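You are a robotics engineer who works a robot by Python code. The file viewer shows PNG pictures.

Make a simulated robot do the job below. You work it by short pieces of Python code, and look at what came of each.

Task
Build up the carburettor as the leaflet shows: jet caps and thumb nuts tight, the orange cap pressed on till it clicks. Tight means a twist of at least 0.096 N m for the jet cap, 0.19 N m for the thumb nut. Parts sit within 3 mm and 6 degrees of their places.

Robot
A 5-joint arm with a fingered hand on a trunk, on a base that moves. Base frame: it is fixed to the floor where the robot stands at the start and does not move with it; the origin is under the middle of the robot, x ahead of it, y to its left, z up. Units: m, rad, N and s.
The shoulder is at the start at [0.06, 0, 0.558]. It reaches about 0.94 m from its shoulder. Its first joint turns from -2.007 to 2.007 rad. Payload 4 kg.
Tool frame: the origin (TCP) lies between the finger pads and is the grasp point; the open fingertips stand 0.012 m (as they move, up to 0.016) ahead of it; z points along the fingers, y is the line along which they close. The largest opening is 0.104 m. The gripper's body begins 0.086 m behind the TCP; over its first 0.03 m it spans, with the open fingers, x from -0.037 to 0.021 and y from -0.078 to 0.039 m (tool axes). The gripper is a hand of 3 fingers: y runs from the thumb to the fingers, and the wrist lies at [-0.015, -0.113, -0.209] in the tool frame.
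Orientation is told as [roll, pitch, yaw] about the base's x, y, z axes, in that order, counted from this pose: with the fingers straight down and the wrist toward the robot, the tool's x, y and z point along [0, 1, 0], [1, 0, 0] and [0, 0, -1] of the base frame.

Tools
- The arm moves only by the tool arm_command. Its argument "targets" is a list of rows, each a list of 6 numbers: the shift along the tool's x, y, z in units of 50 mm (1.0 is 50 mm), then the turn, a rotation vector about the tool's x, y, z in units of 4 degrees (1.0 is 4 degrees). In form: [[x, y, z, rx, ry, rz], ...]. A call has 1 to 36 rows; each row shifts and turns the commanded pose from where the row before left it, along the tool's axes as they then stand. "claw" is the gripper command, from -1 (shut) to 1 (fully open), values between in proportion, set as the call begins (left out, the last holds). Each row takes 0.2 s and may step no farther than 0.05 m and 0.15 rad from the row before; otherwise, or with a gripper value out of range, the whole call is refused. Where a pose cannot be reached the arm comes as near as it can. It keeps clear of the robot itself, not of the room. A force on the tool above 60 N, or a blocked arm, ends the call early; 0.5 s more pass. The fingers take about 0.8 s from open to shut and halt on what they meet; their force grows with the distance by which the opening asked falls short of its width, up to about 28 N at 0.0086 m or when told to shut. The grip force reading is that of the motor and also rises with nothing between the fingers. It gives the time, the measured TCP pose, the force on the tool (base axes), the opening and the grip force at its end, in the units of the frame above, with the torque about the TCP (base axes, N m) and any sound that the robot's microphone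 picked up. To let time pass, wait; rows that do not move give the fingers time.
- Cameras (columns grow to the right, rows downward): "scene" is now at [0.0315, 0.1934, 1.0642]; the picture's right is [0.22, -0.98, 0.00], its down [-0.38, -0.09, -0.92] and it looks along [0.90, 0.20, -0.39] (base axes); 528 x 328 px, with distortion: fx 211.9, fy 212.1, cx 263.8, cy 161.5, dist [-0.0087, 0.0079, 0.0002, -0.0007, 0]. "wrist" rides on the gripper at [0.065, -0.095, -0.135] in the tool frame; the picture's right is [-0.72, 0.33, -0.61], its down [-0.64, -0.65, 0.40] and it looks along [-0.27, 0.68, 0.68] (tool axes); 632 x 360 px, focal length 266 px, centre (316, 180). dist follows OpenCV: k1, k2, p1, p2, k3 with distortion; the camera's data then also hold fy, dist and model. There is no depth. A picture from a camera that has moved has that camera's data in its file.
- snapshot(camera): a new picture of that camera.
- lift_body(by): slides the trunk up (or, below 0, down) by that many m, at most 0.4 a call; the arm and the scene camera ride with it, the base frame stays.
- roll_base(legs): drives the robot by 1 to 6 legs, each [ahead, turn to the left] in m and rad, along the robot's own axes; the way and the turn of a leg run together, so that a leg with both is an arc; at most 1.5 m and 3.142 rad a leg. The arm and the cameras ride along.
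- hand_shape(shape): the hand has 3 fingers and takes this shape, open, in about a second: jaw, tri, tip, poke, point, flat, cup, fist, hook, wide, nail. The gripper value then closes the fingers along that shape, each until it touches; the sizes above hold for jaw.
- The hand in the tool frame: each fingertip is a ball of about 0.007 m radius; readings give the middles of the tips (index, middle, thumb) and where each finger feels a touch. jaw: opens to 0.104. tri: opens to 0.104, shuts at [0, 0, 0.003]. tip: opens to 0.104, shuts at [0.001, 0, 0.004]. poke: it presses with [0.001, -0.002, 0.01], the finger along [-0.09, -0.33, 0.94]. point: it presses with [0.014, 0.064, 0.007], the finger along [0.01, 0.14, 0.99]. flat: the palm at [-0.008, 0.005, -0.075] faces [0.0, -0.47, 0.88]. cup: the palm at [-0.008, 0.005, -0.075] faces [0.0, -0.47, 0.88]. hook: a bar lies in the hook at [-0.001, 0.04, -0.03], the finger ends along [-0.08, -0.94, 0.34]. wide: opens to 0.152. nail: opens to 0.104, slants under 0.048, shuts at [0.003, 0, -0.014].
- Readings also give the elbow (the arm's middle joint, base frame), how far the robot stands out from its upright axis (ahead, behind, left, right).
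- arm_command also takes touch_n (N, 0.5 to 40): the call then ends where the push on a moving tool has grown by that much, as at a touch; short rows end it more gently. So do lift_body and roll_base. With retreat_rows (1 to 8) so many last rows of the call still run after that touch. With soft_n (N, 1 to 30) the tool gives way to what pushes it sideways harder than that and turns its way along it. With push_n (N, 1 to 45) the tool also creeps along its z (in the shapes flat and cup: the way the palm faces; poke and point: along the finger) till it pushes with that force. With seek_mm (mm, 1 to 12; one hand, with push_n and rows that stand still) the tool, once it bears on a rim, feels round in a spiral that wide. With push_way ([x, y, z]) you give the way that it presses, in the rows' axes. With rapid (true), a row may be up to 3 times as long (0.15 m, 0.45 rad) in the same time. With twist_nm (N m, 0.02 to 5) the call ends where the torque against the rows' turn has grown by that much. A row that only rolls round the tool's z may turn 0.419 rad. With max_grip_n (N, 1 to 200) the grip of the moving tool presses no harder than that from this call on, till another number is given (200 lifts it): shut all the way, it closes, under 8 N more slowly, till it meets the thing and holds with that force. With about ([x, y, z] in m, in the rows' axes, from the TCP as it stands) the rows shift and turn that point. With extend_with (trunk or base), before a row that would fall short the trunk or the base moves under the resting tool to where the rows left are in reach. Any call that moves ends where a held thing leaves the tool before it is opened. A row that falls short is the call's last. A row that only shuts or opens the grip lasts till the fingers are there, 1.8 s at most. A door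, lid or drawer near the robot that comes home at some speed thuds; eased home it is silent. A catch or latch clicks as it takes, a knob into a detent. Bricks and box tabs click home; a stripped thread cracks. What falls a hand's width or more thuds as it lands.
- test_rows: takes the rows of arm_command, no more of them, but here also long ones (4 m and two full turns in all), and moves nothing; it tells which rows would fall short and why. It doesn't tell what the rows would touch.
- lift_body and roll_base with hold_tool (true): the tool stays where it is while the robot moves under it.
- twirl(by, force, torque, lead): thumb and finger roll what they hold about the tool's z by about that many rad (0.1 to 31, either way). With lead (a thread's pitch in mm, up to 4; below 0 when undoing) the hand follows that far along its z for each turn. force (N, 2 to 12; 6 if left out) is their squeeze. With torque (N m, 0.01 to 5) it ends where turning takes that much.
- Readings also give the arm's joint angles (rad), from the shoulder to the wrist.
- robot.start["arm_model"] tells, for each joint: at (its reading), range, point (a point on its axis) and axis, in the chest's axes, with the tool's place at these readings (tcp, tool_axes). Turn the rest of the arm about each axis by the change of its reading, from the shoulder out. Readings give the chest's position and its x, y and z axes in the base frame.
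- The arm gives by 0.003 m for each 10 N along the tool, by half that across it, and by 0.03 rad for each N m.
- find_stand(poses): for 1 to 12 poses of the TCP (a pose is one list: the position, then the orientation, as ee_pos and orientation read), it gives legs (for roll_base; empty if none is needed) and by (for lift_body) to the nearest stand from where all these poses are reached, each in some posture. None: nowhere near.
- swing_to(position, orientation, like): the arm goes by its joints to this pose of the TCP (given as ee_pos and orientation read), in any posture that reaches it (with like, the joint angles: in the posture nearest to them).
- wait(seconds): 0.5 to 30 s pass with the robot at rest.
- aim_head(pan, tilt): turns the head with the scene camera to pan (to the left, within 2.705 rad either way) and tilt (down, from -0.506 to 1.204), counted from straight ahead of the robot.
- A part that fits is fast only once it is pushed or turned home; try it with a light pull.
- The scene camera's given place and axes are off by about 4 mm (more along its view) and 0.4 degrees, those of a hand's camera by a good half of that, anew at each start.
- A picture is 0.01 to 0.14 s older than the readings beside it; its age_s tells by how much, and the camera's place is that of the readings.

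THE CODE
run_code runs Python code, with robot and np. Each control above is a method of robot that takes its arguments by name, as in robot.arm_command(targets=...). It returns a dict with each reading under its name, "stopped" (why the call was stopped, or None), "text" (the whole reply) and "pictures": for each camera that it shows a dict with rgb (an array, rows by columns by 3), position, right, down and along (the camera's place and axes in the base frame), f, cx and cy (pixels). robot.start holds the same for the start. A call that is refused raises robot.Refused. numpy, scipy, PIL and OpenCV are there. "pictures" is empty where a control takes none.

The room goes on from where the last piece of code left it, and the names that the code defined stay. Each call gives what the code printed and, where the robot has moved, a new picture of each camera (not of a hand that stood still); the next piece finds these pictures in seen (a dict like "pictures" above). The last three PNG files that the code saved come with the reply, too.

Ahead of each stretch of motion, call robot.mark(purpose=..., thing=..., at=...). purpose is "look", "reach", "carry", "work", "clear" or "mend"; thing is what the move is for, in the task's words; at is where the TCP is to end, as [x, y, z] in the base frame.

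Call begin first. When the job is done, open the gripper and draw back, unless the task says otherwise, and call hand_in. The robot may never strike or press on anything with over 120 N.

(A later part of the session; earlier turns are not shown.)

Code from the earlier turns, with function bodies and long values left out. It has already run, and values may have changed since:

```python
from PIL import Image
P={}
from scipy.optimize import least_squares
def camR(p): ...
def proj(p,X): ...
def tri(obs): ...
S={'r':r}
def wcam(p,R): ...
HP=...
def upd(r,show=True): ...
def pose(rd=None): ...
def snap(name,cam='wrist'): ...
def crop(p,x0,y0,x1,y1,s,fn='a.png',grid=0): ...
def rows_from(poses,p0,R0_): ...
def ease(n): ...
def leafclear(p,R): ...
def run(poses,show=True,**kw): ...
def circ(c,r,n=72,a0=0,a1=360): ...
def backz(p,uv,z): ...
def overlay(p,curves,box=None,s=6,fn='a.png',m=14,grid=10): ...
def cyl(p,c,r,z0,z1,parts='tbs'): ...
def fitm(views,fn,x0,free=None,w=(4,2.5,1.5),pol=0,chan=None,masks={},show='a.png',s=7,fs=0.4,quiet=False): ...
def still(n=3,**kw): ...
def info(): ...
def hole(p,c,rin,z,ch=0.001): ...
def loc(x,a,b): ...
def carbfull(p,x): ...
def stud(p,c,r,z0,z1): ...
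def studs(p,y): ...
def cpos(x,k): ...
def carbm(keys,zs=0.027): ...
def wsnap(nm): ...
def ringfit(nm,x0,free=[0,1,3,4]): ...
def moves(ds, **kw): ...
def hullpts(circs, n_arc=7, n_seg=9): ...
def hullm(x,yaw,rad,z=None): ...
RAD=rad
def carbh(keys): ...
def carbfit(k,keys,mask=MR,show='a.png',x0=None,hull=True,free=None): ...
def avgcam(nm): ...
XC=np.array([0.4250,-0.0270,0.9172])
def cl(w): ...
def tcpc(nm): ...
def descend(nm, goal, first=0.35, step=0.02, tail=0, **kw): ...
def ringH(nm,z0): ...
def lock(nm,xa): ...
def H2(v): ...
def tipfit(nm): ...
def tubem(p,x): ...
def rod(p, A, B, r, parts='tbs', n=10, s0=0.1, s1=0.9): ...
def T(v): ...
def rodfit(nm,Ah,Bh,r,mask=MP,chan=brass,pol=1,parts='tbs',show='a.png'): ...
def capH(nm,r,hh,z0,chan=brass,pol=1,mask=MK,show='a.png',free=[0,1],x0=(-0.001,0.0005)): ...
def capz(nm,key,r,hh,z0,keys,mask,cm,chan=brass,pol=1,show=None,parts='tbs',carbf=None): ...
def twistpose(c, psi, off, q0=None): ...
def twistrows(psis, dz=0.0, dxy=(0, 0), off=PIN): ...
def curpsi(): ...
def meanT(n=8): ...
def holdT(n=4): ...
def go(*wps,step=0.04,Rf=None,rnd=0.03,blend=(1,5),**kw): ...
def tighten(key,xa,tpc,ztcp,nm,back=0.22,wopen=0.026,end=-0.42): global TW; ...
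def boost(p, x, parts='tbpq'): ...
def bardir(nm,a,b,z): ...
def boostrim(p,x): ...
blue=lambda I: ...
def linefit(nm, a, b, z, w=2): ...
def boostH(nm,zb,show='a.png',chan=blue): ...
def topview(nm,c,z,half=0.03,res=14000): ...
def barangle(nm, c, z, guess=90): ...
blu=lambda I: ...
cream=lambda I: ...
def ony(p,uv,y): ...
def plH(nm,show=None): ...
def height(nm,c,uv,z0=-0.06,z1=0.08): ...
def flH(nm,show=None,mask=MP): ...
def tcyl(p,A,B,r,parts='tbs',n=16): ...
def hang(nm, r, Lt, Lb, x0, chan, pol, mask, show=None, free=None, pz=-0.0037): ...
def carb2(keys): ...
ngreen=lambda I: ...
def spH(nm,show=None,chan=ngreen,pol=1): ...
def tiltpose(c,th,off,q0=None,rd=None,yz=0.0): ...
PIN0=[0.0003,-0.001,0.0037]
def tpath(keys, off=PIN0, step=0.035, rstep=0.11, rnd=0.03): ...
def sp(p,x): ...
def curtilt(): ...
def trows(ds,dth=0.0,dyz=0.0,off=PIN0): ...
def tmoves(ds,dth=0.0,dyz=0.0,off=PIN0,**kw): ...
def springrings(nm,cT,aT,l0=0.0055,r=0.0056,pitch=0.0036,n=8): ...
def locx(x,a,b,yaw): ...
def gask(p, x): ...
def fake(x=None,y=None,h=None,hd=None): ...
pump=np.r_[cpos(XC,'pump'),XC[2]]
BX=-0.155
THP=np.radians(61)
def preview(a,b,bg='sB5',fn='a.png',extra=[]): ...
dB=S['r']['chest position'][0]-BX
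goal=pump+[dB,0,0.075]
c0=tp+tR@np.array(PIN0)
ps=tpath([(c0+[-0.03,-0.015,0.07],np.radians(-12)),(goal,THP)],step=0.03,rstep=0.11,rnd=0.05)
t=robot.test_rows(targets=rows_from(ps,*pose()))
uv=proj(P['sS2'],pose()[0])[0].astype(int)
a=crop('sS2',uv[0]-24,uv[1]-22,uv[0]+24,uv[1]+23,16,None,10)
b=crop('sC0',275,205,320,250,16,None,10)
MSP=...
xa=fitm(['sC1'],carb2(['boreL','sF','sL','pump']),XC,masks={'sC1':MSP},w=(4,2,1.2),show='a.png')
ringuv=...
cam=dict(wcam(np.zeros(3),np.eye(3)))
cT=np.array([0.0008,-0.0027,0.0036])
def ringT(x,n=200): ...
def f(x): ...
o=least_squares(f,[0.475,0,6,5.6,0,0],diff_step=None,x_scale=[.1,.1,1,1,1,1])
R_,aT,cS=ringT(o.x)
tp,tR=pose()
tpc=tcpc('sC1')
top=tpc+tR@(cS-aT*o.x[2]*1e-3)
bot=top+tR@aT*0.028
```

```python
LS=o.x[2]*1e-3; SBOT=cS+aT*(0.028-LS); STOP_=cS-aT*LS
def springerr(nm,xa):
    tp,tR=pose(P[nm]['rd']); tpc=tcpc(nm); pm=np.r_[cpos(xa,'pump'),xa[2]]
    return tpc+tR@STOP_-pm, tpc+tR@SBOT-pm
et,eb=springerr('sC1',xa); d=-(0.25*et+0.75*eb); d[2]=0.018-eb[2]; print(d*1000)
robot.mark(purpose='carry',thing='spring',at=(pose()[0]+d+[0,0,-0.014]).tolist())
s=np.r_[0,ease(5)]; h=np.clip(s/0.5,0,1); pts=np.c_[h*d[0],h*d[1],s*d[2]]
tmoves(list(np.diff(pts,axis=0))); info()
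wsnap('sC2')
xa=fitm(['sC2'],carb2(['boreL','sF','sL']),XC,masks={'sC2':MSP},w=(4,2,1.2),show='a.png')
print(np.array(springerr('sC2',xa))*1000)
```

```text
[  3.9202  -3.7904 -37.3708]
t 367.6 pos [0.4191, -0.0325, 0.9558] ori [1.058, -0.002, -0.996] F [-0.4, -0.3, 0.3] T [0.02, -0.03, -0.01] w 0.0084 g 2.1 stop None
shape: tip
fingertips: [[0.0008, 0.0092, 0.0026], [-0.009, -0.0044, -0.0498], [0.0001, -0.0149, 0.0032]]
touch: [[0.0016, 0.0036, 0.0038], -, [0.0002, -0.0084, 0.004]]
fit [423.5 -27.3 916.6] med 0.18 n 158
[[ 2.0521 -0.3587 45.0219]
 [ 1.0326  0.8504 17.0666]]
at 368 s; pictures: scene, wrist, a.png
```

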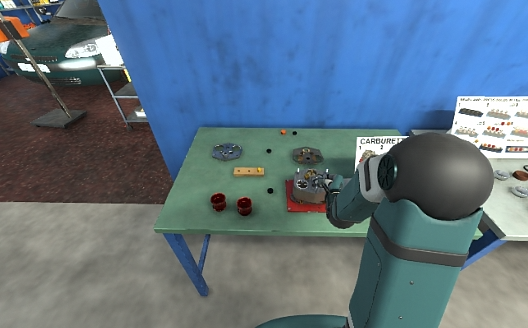

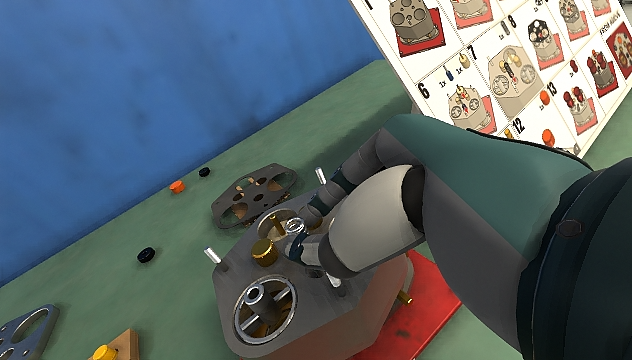

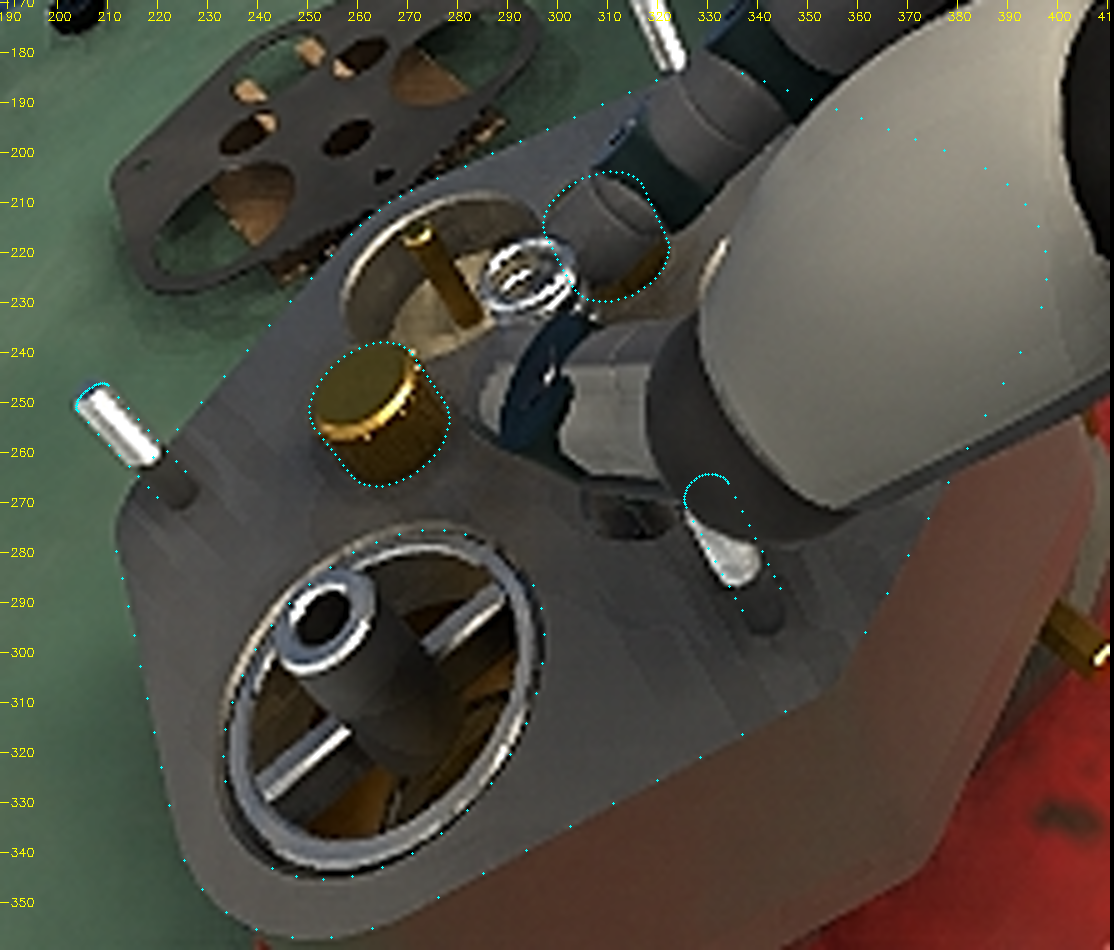

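```python
ds=[[-0.0009,-0.0004,-0.001],[-0.0004,-0.00015,-0.002]]+[[0,0,-0.002]]*8
tmoves(ds,touch_n=1.5); info()
wsnap('sC3')
xa=fitm(['sC3'],carb2(['boreL','sL']),XC,masks={'sC3':MSP},w=(4,2,1.2),show='a.png')
print(np.array(springerr('sC3',xa))*1000)
```

```text
t 369.8 pos [0.4189, -0.034, 0.9441] ori [1.058, -0.003, -0.996] F [0.3, 0.3, 1.1] T [0.03, 0.04, 0.01] w 0.0084 g 2.1 stop stopped in row 8: the force on the tool changed by as much as was asked; the commanded pose now lies on the row's line, as far along as the tool got
shape: tip
fingertips: [[0.0008, 0.0092, 0.0026], [-0.009, -0.0044, -0.0498], [0.0006, -0.0153, 0.0028]]
touch: [[0.0006, 0.0039, 0.004], -, [0.0014, -0.0099, 0.0043]]
stopped in row 8: the force on the tool changed by as much as was asked; the commanded pose now lies on the row's line, as far along as the tool got
fit [423.9 -27.4 915.8] med 0.22 n 186
[[ 1.2842 -1.0579 34.3971]
 [ 0.2799  0.1278  6.4403]]
at 370 s; pictures: scene, wrist, a.png
```

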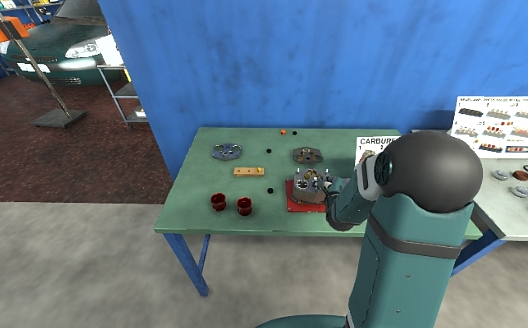

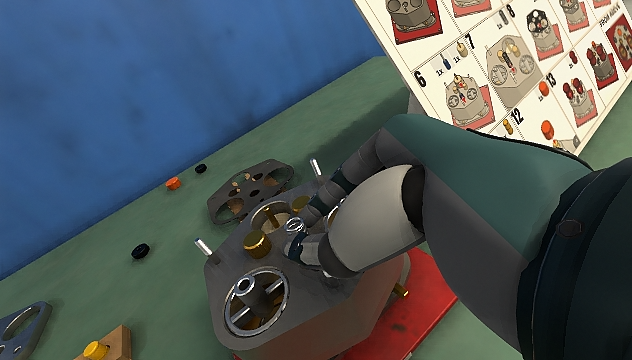

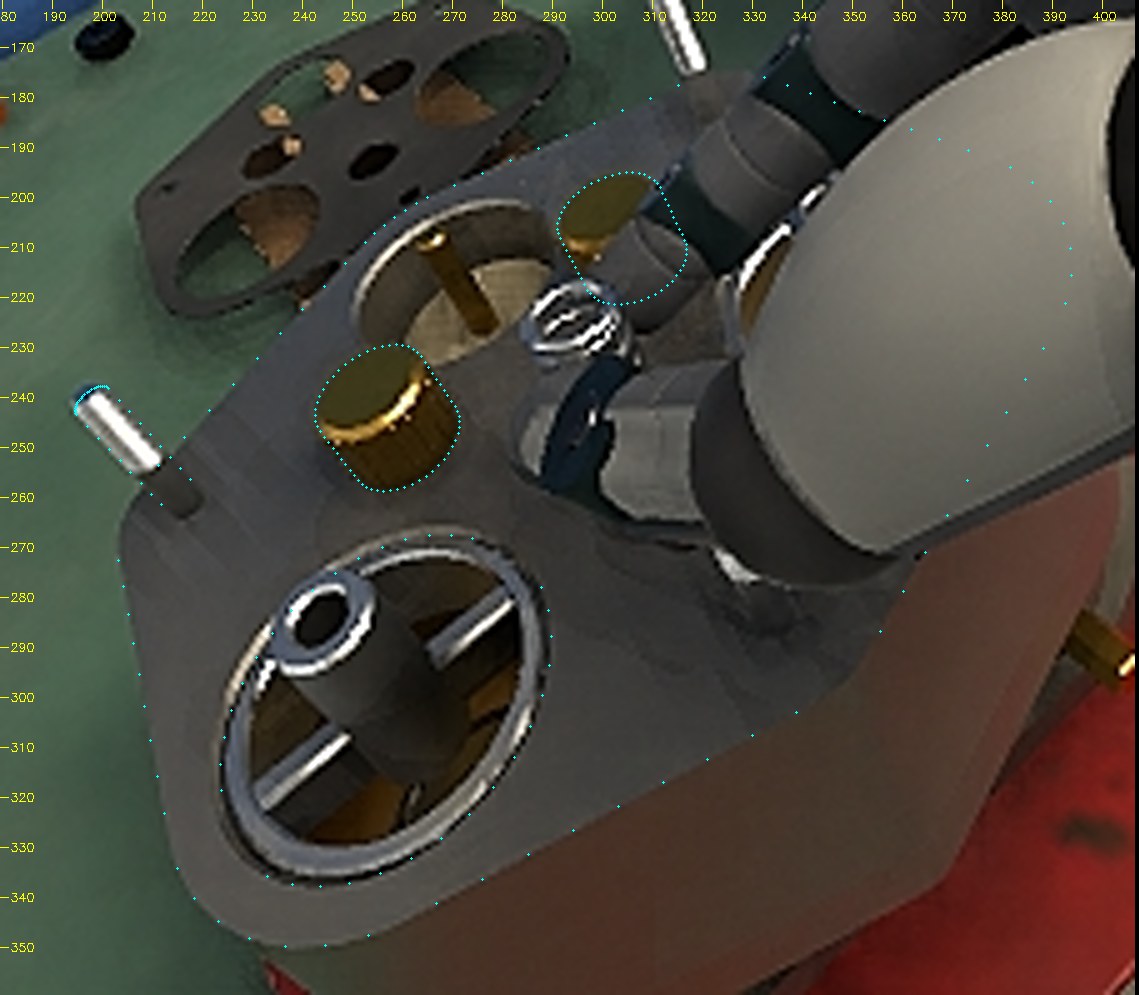

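```python
robot.mark(purpose='clear',thing='spring',at=(pose()[0]+[0,0,0.06]).tolist())
still(3,claw=cl(0.019)); info()
wsnap('sC4'); crop('sC4',260,190,360,300,9,'a.png',10);
```

```text
t 371.1 pos [0.4188, -0.034, 0.944] ori [1.059, -0.001, -0.995] F [0.2, -0.6, -0.6] T [0.0, -0.03, 0.01] w 0.0178 g 0.1 stop None
mean force: [0.09, 0.08, 0.49]
shape: tip
fingertips: [[0.0006, 0.0158, 0.0041], [-0.0088, -0.0038, -0.0481], [0.0018, -0.0174, 0.0032]]
at 371 s; pictures: scene, wrist, a.png
```

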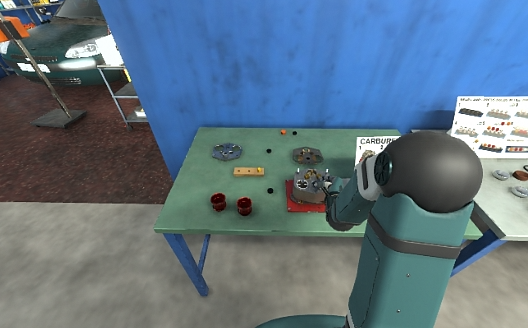

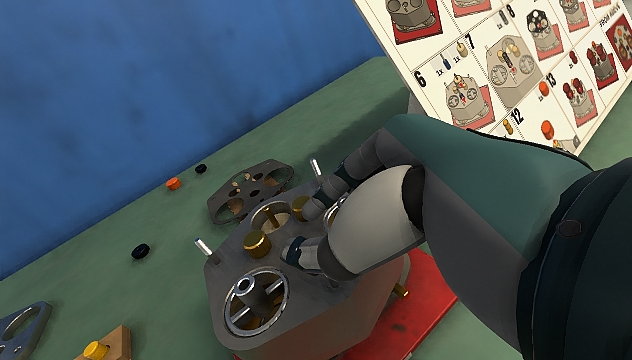

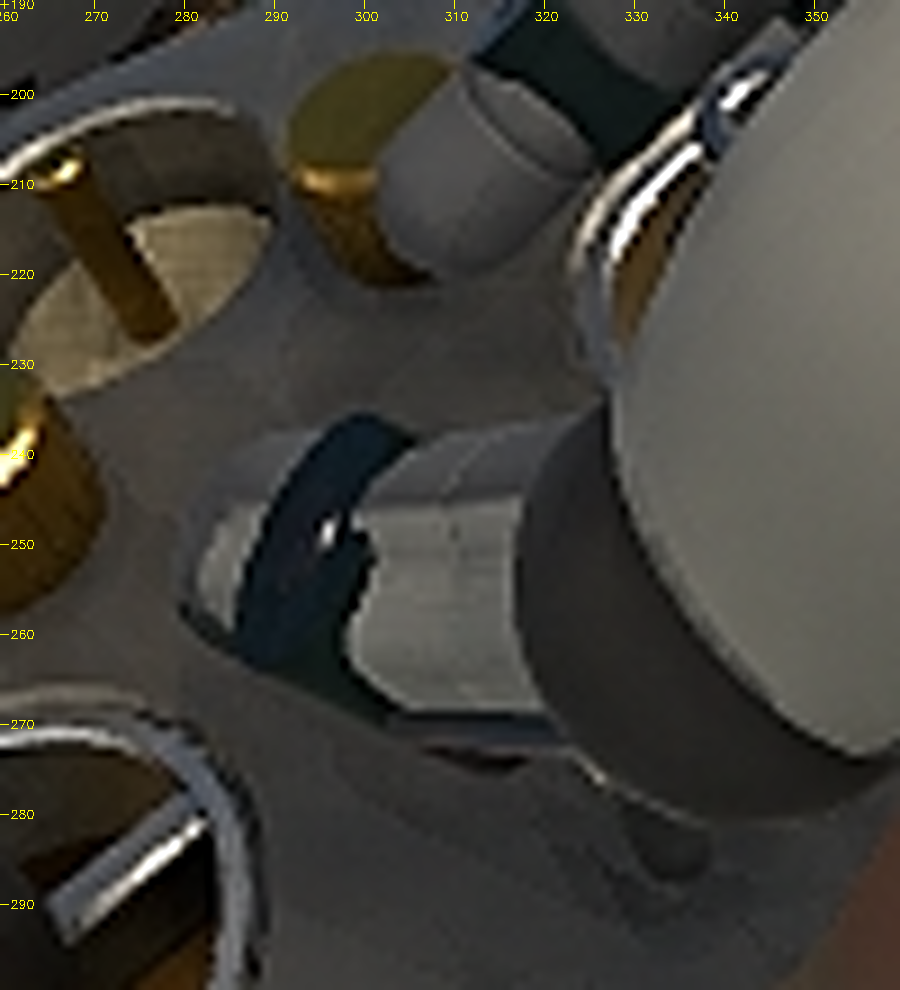

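```python
s=np.r_[0,ease(5)]; tmoves([[0,0,0.06*v] for v in np.diff(s)]); info()
wsnap('sC5')
MSO=[(278,250),(283,238),(298,232),(302,214),(305,200),(330,160),(385,112),(632,160),(632,360),(520,360),(430,255),(360,285),(335,283),(300,272),(284,264)]
xa=fitm(['sC5'],carb2(['boreL','sL','sF']),XC,masks={'sC5':MSO},w=(4,2,1.2),show=None)
pm=cpos(xa,'pump')
a=overlay('sC5',[circ([pm[0],pm[1],xa[2]+0.011],0.0059,24,0,360)],box=(305,265,365,325),s=12,fn=None); b=crop('sC5',305,265,365,325,12,None,10)
Image.fromarray(np.hstack([a,b])).save('a.png')
```

```text
t 372.6 pos [0.4176, -0.0341, 1.0029] ori [1.059, -0.001, -0.997] F [0.6, -0.2, 0.6] T [0.04, 0.0, 0.01] w 0.0178 g 0.1 stop None
shape: tip
fingertips: [[0.0006, 0.0158, 0.0041], [-0.0085, -0.0033, -0.0471], [0.0018, -0.0174, 0.0032]]
fit [424.  -27.5 915.8] med 0.24 n 171
at 373 s; pictures: scene, wrist, a.png
```

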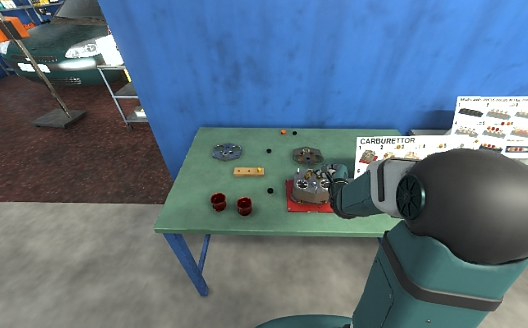

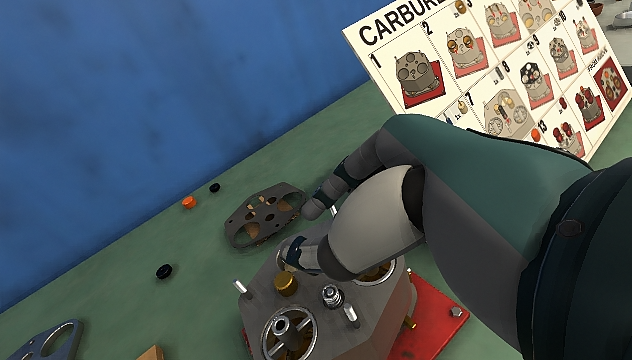

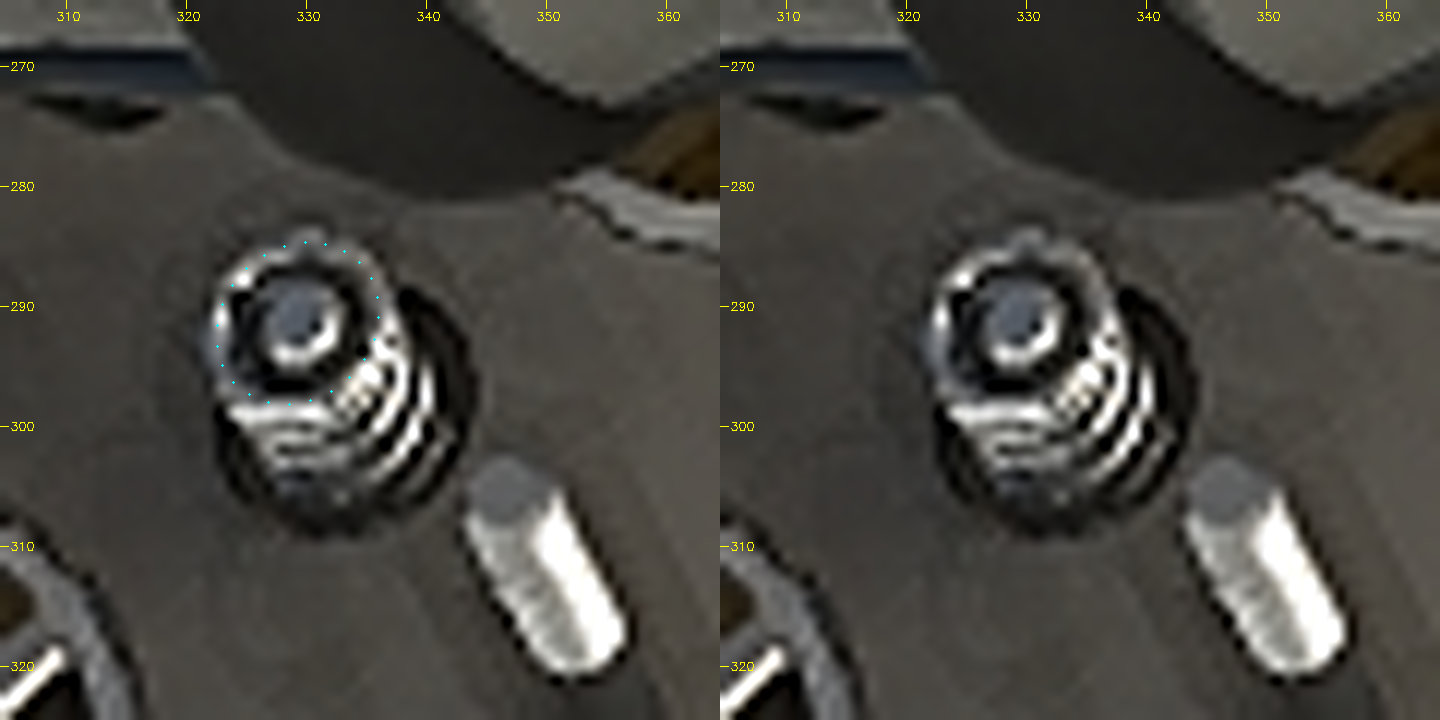

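```python
best=[]
for nm,p in P.items():
    if nm.endswith('H') or 'rd' not in p or p['rgb'].shape[1]!=632: continue
    X=np.array([0.72,0.37,0.835]); c=(X-p['position'])@camR(p); uv=proj(p,X)[0]
    if c[2]>0 and 10<uv[0]<620 and 10<uv[1]<350: best.append((round(np.linalg.norm(c),3),nm,uv.round()))
best.sort(key=lambda t:t[0]); print(best[:14])
ims=[P[b[1]]['rgb'] for b in best[:6]]
Image.fromarray(np.vstack([np.hstack(ims[i:i+2]) for i in (0,2,4)])).save('a.png')
crop('sC0',262,245,408,352,9,'b.png',10); crop('sC2',200,158,308,236,12,'c.png',10);
```

```text
[(np.float64(0.2), 'rB1', array([71., 61.])), (np.float64(0.241), 'rB0', array([ 65., 118.])), (np.float64(0.274), 'bB1', array([187.,  14.])), (np.float64(0.274), 'bB2', array([187.,  15.])), (np.float64(0.291), 'pA1', array([376., 245.])), (np.float64(0.291), 'pA2', array([376., 245.])), (np.float64(0.296), 'bB0', array([178.,  46.])), (np.float64(0.305), 'bB3', array([174.,  58.])), (np.float64(0.312), 'pA0', array([353., 253.])), (np.float64(0.313), 'tB1', array([325., 123.])), (np.float64(0.313), 'tB2', array([325., 123.])), (np.float64(0.318), 'pA3', array([348., 253.])), (np.float64(0.326), 'tA1', array([294.,  82.])), (np.float64(0.326), 'tA2', array([294.,  82.]))]
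at 373 s; pictures: a.png, b.png, c.png
```

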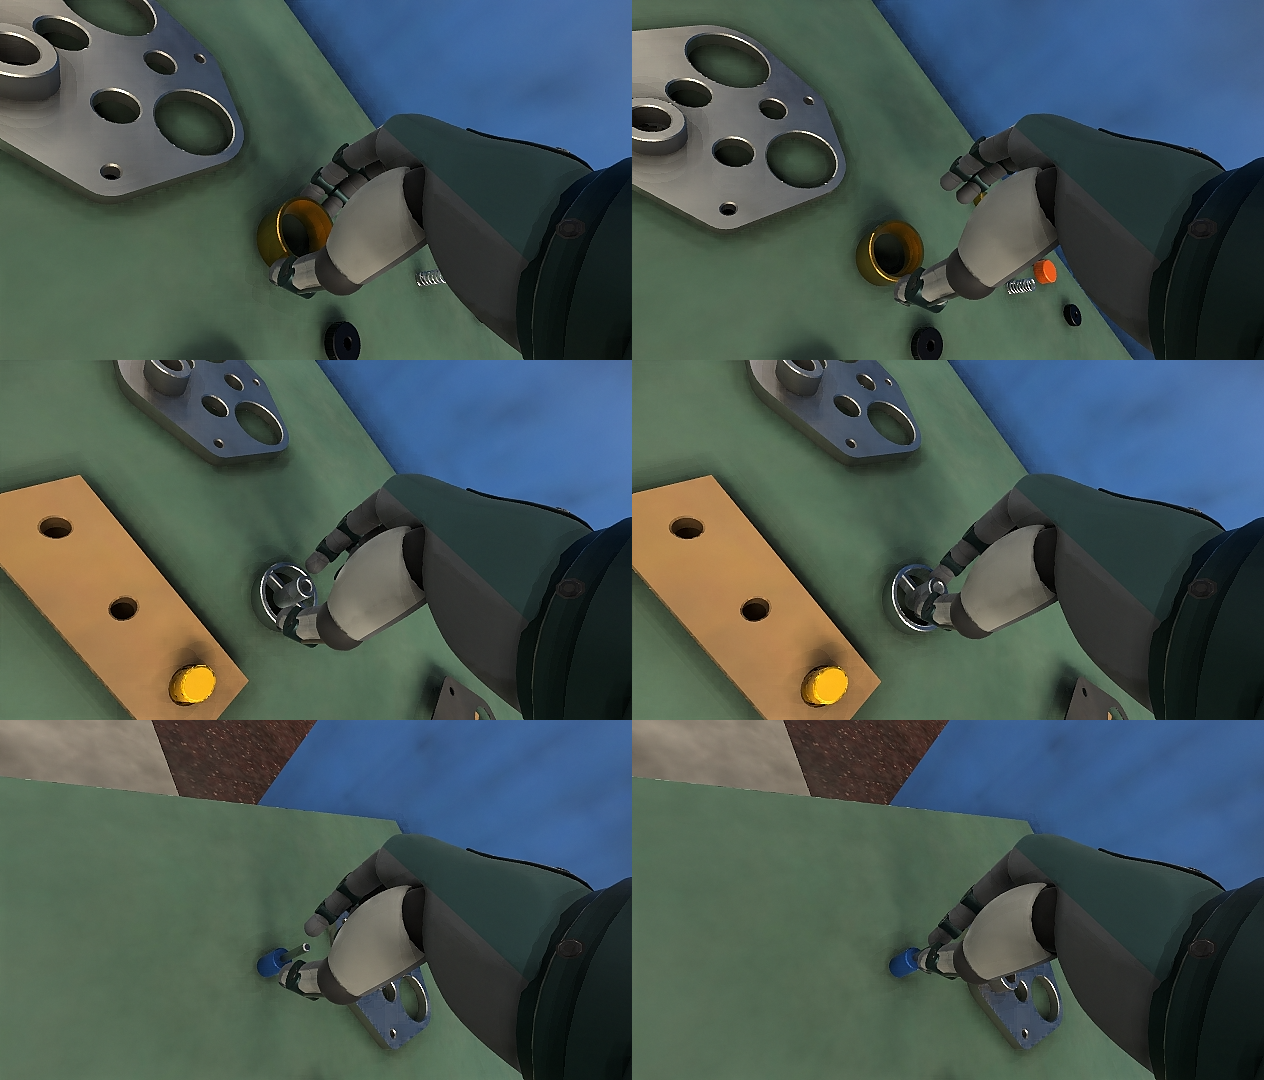

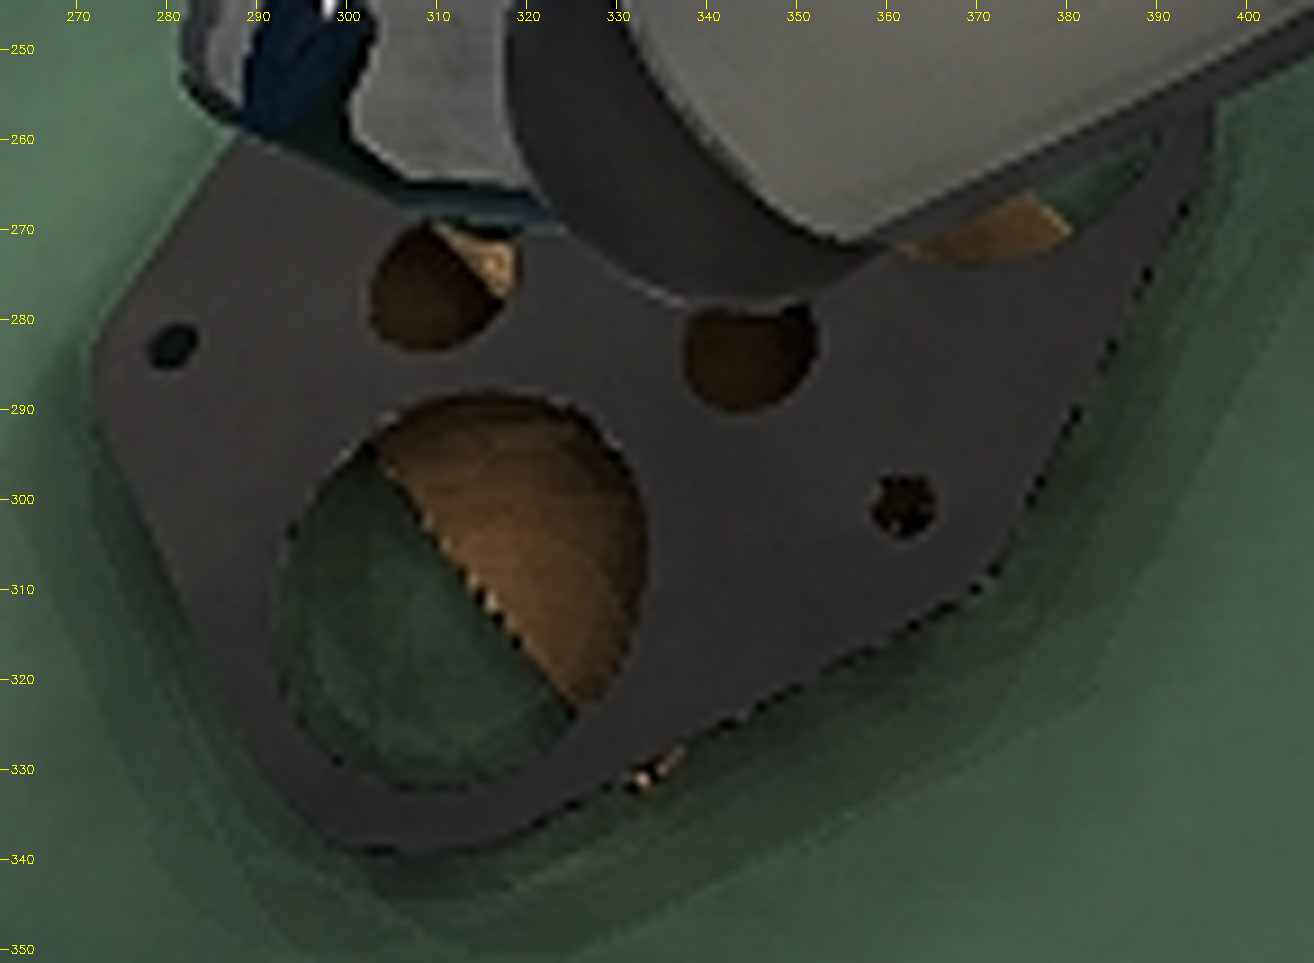

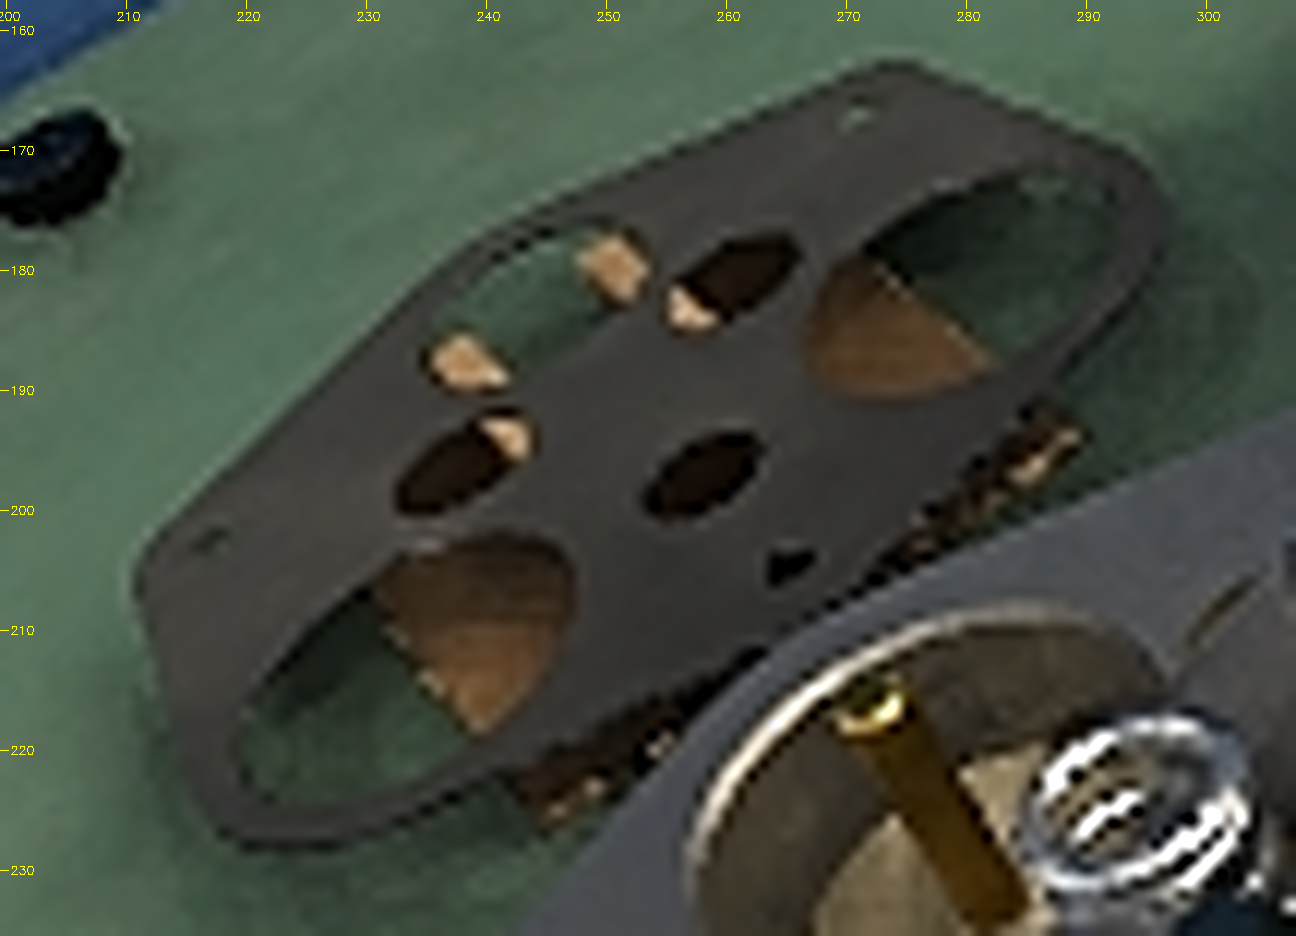

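```python
crop('rB0',0,15,225,240,5,'a.png',10); crop('tB1',275,65,385,165,11,'b.png',10); crop('bB3',115,15,260,130,9,'c.png',10);
```

```text
at 373 s; pictures: a.png, b.png, c.png
```

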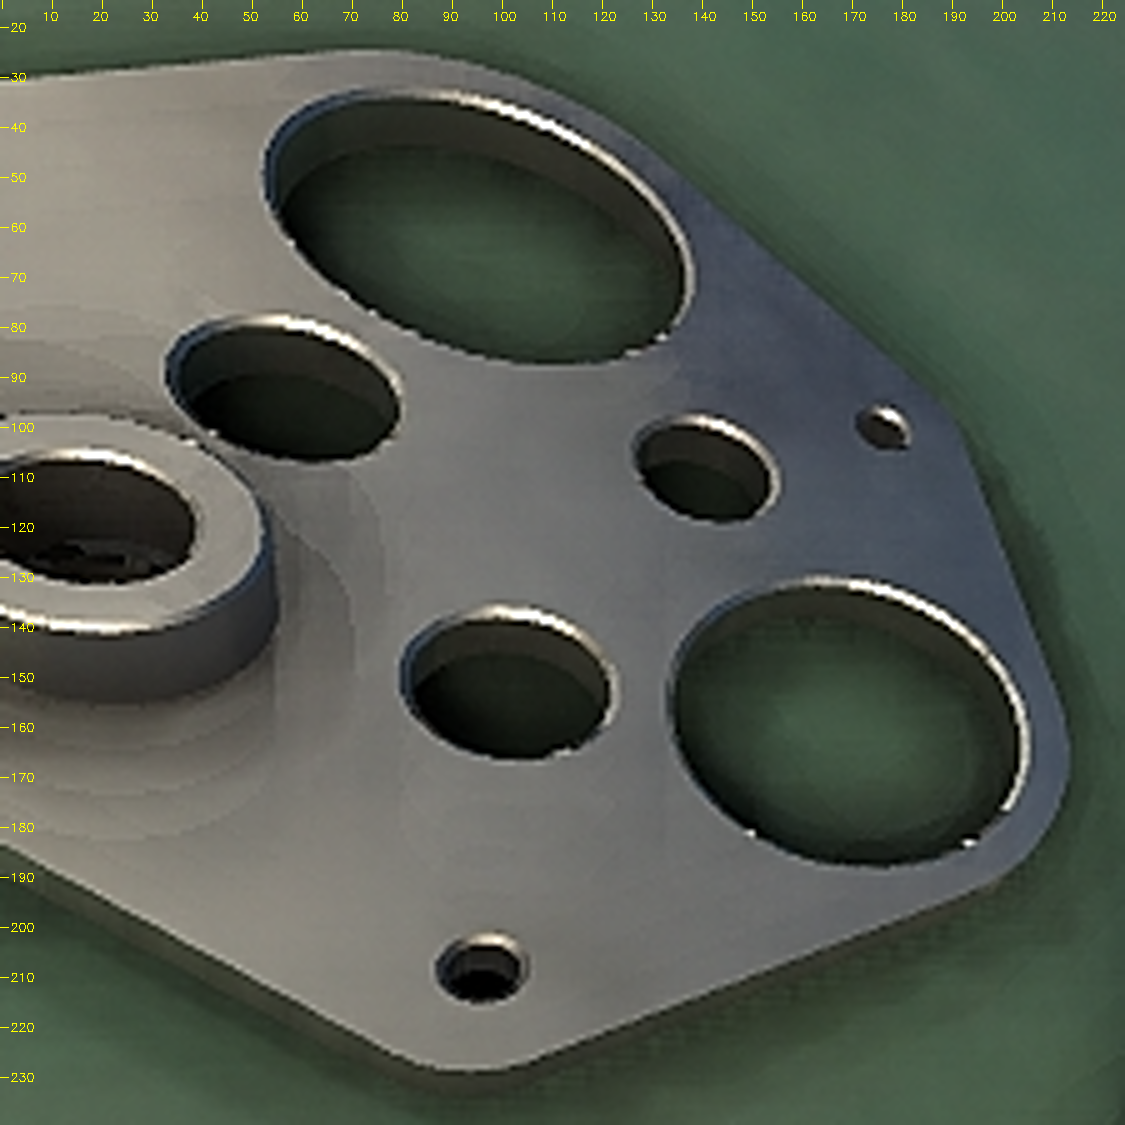

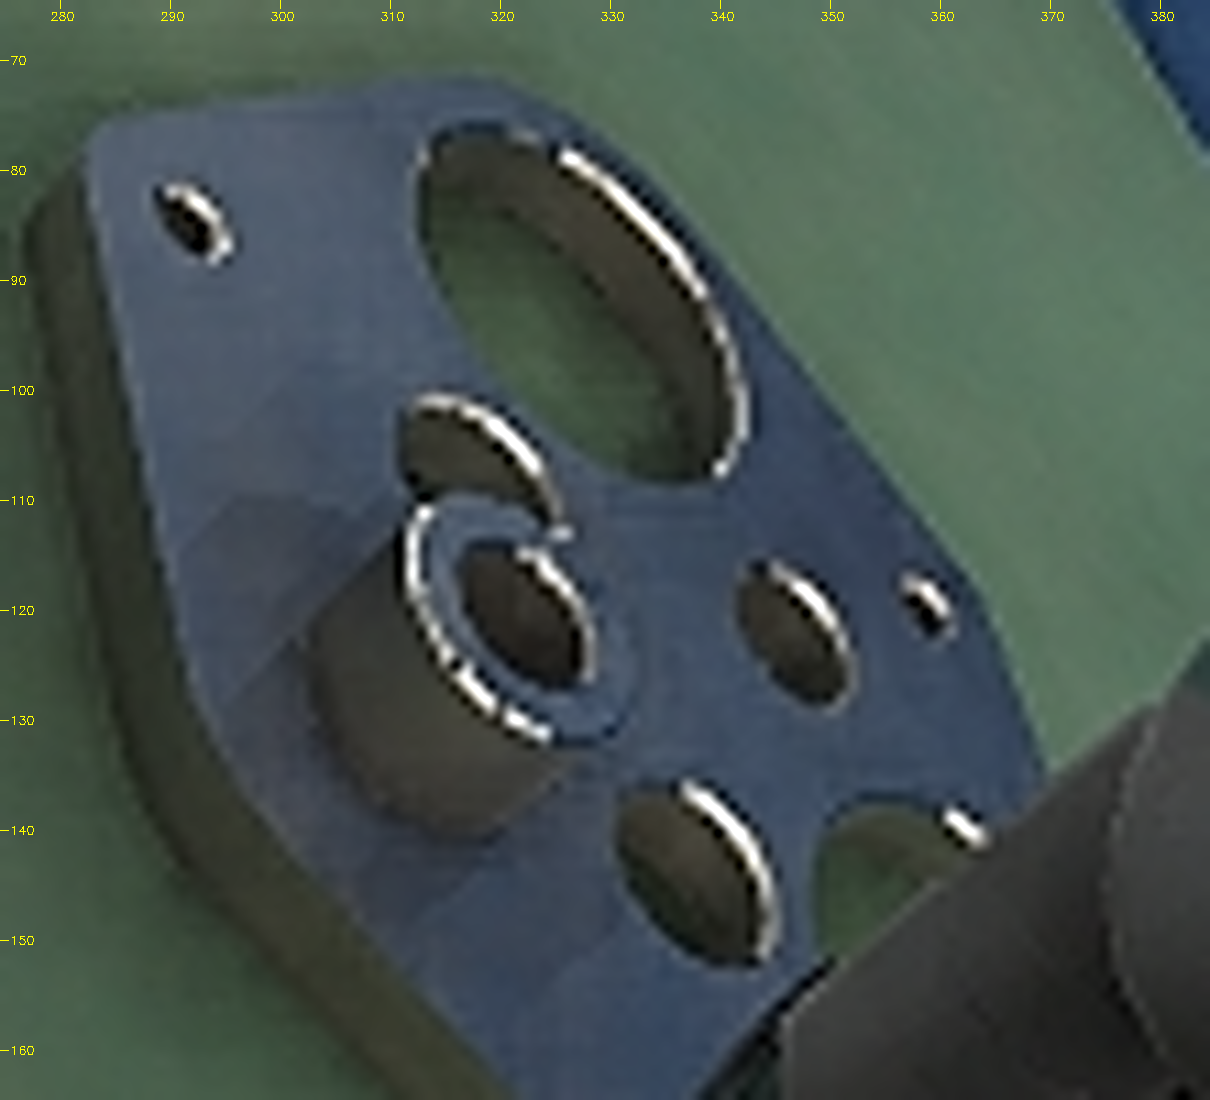

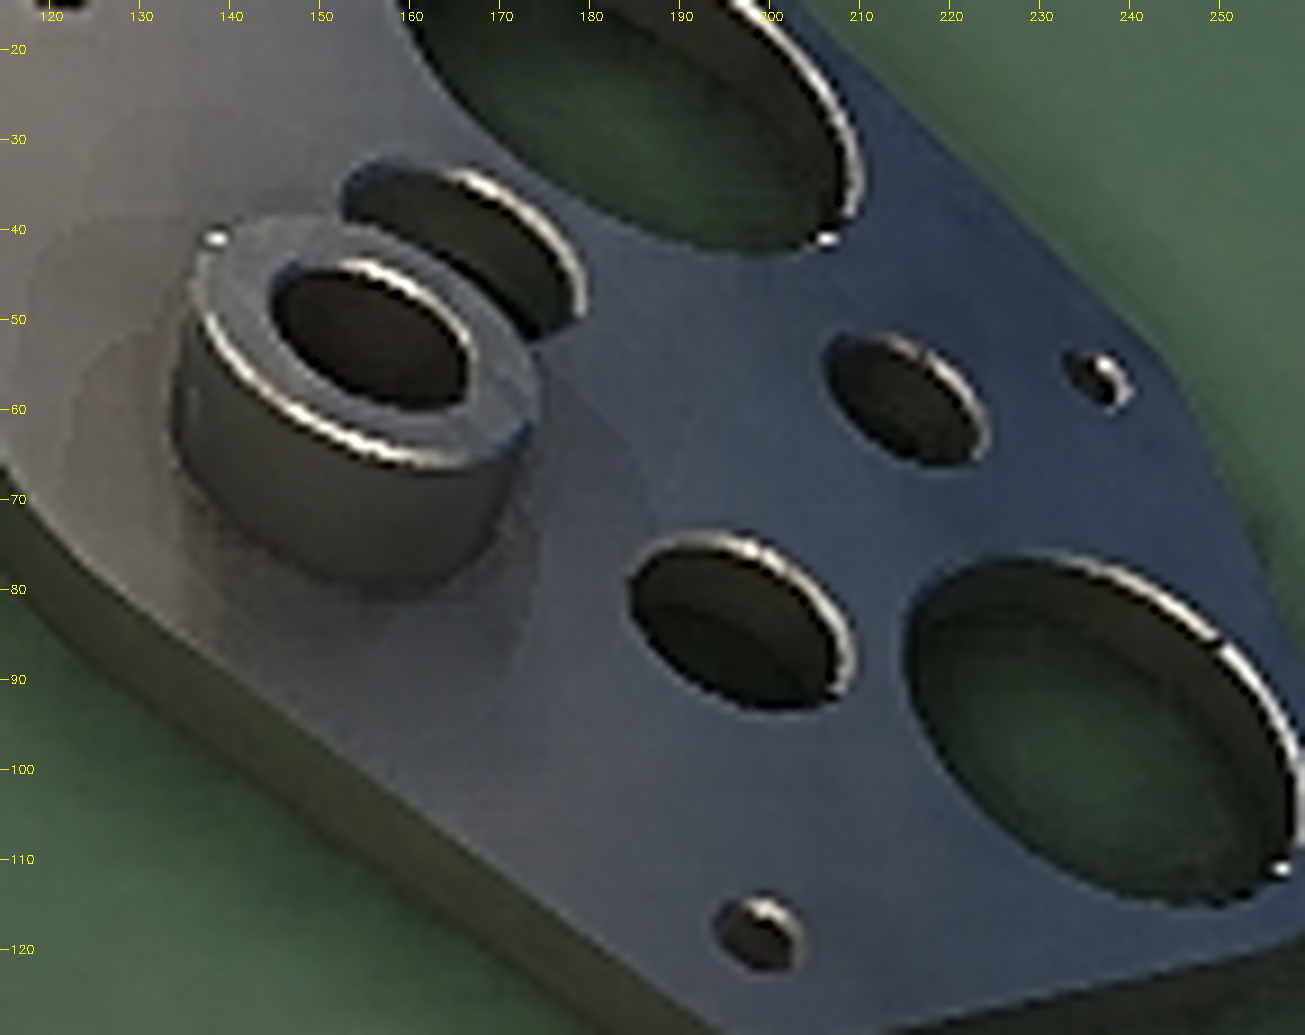

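```python
A,B,C=P['rB0'],P['tB1'],P['bB3']
print('sF',tri([(A,176.4,100),(B,359,119.7),(C,236.6,56.8)]))
print('pump',tri([(A,141,108.3),(B,347,122.5),(C,215.3,59)]))
print('sL',tri([(A,96.2,208.2),(C,199,118.3)]))
print('boss',tri([(B,322,121),(C,155.6,52)]))
sFp=tri([(A,176.4,100),(B,359,119.7),(C,236.6,56.8)])[0]; sLp=tri([(A,96.2,208.2),(C,199,118.3)])[0]
yw=np.arctan2(*(sLp-sFp)[1::-1])-np.arctan2(58,92.7); print(np.degrees(yw))
c0=sFp[:2]+0.0337*np.array([np.cos(yw),np.sin(yw)])
def lidm(p,x):
    # x: centre x,y,top z, yaw/10, bore r, jet r, pump r, stud r, Rb,Rf,Rs,Rl, boss r, boss h, boss hole r, boss a
    yaw=x[3]*10; o=[]
    H=[(0,.046,x[4]),(0,-.046,x[4]),(.036,.024,x[5]),(.036,-.024,x[5]),(-.004,0,x[6]),(-.0337,0,x[7]),(.059,.058,x[7]),(.059,-.058,x[7])]
    for a,b,r in H: o+=hole(p,locx(x,a,b,yaw),r,x[2])
    cb=locx(x,x[15],0,yaw)
    return o+hullm(x,yaw,x[8:12])+cyl(p,cb,x[12],x[2],x[2]+x[13],'tbs')+hole(p,cb,x[14],x[2]+x[13])
x0=[c0[0],c0[1],sFp[2],yw/10,0.024,0.011,0.008,0.0036,*RAD,0.016,0.018,0.009,0.065]
xl=fitm(['rB0','tB1','bB3'],lidm,x0,w=(4,3,2,1.5),show=None,masks={'tB1':[(345,157),(380,128),(420,128),(420,220),(300,220)]})
print(np.degrees(xl[3]*10))
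overlay('rB0',[X for X,_ in lidm(A,xl)],box=(0,15,225,240),s=5,fn='a.png'); overlay('tB1',[X for X,_ in lidm(B,xl)],box=(275,65,385,165),s=10,fn='b.png');
```

```text
sF (array([0.7979, 0.3634, 0.8319]), [[0.3, 0.3], [-0.1, 0.3], [-0.1, -0.7]])
pump (array([0.7669, 0.3643, 0.8324]), [[-0.0, 0.1], [-0.1, 0.2], [0.1, -0.3]])
sL (array([0.7016, 0.309 , 0.8324]), [[0.0, 0.0], [-0.0, -0.0]])
boss (array([0.6967, 0.3674, 0.8502]), [[-0.0, 0.1], [0.0, -0.2]])
-182.59333506712622
fit [ 762.8  364.6  832.5 -318.8   24.3   10.7    8.7    3.5   32.5   13.3   13.1   28.5   14.    18.     7.8   65.4] med 0.27 n 1037
-182.64848215166464
at 373 s; pictures: a.png, b.png
```

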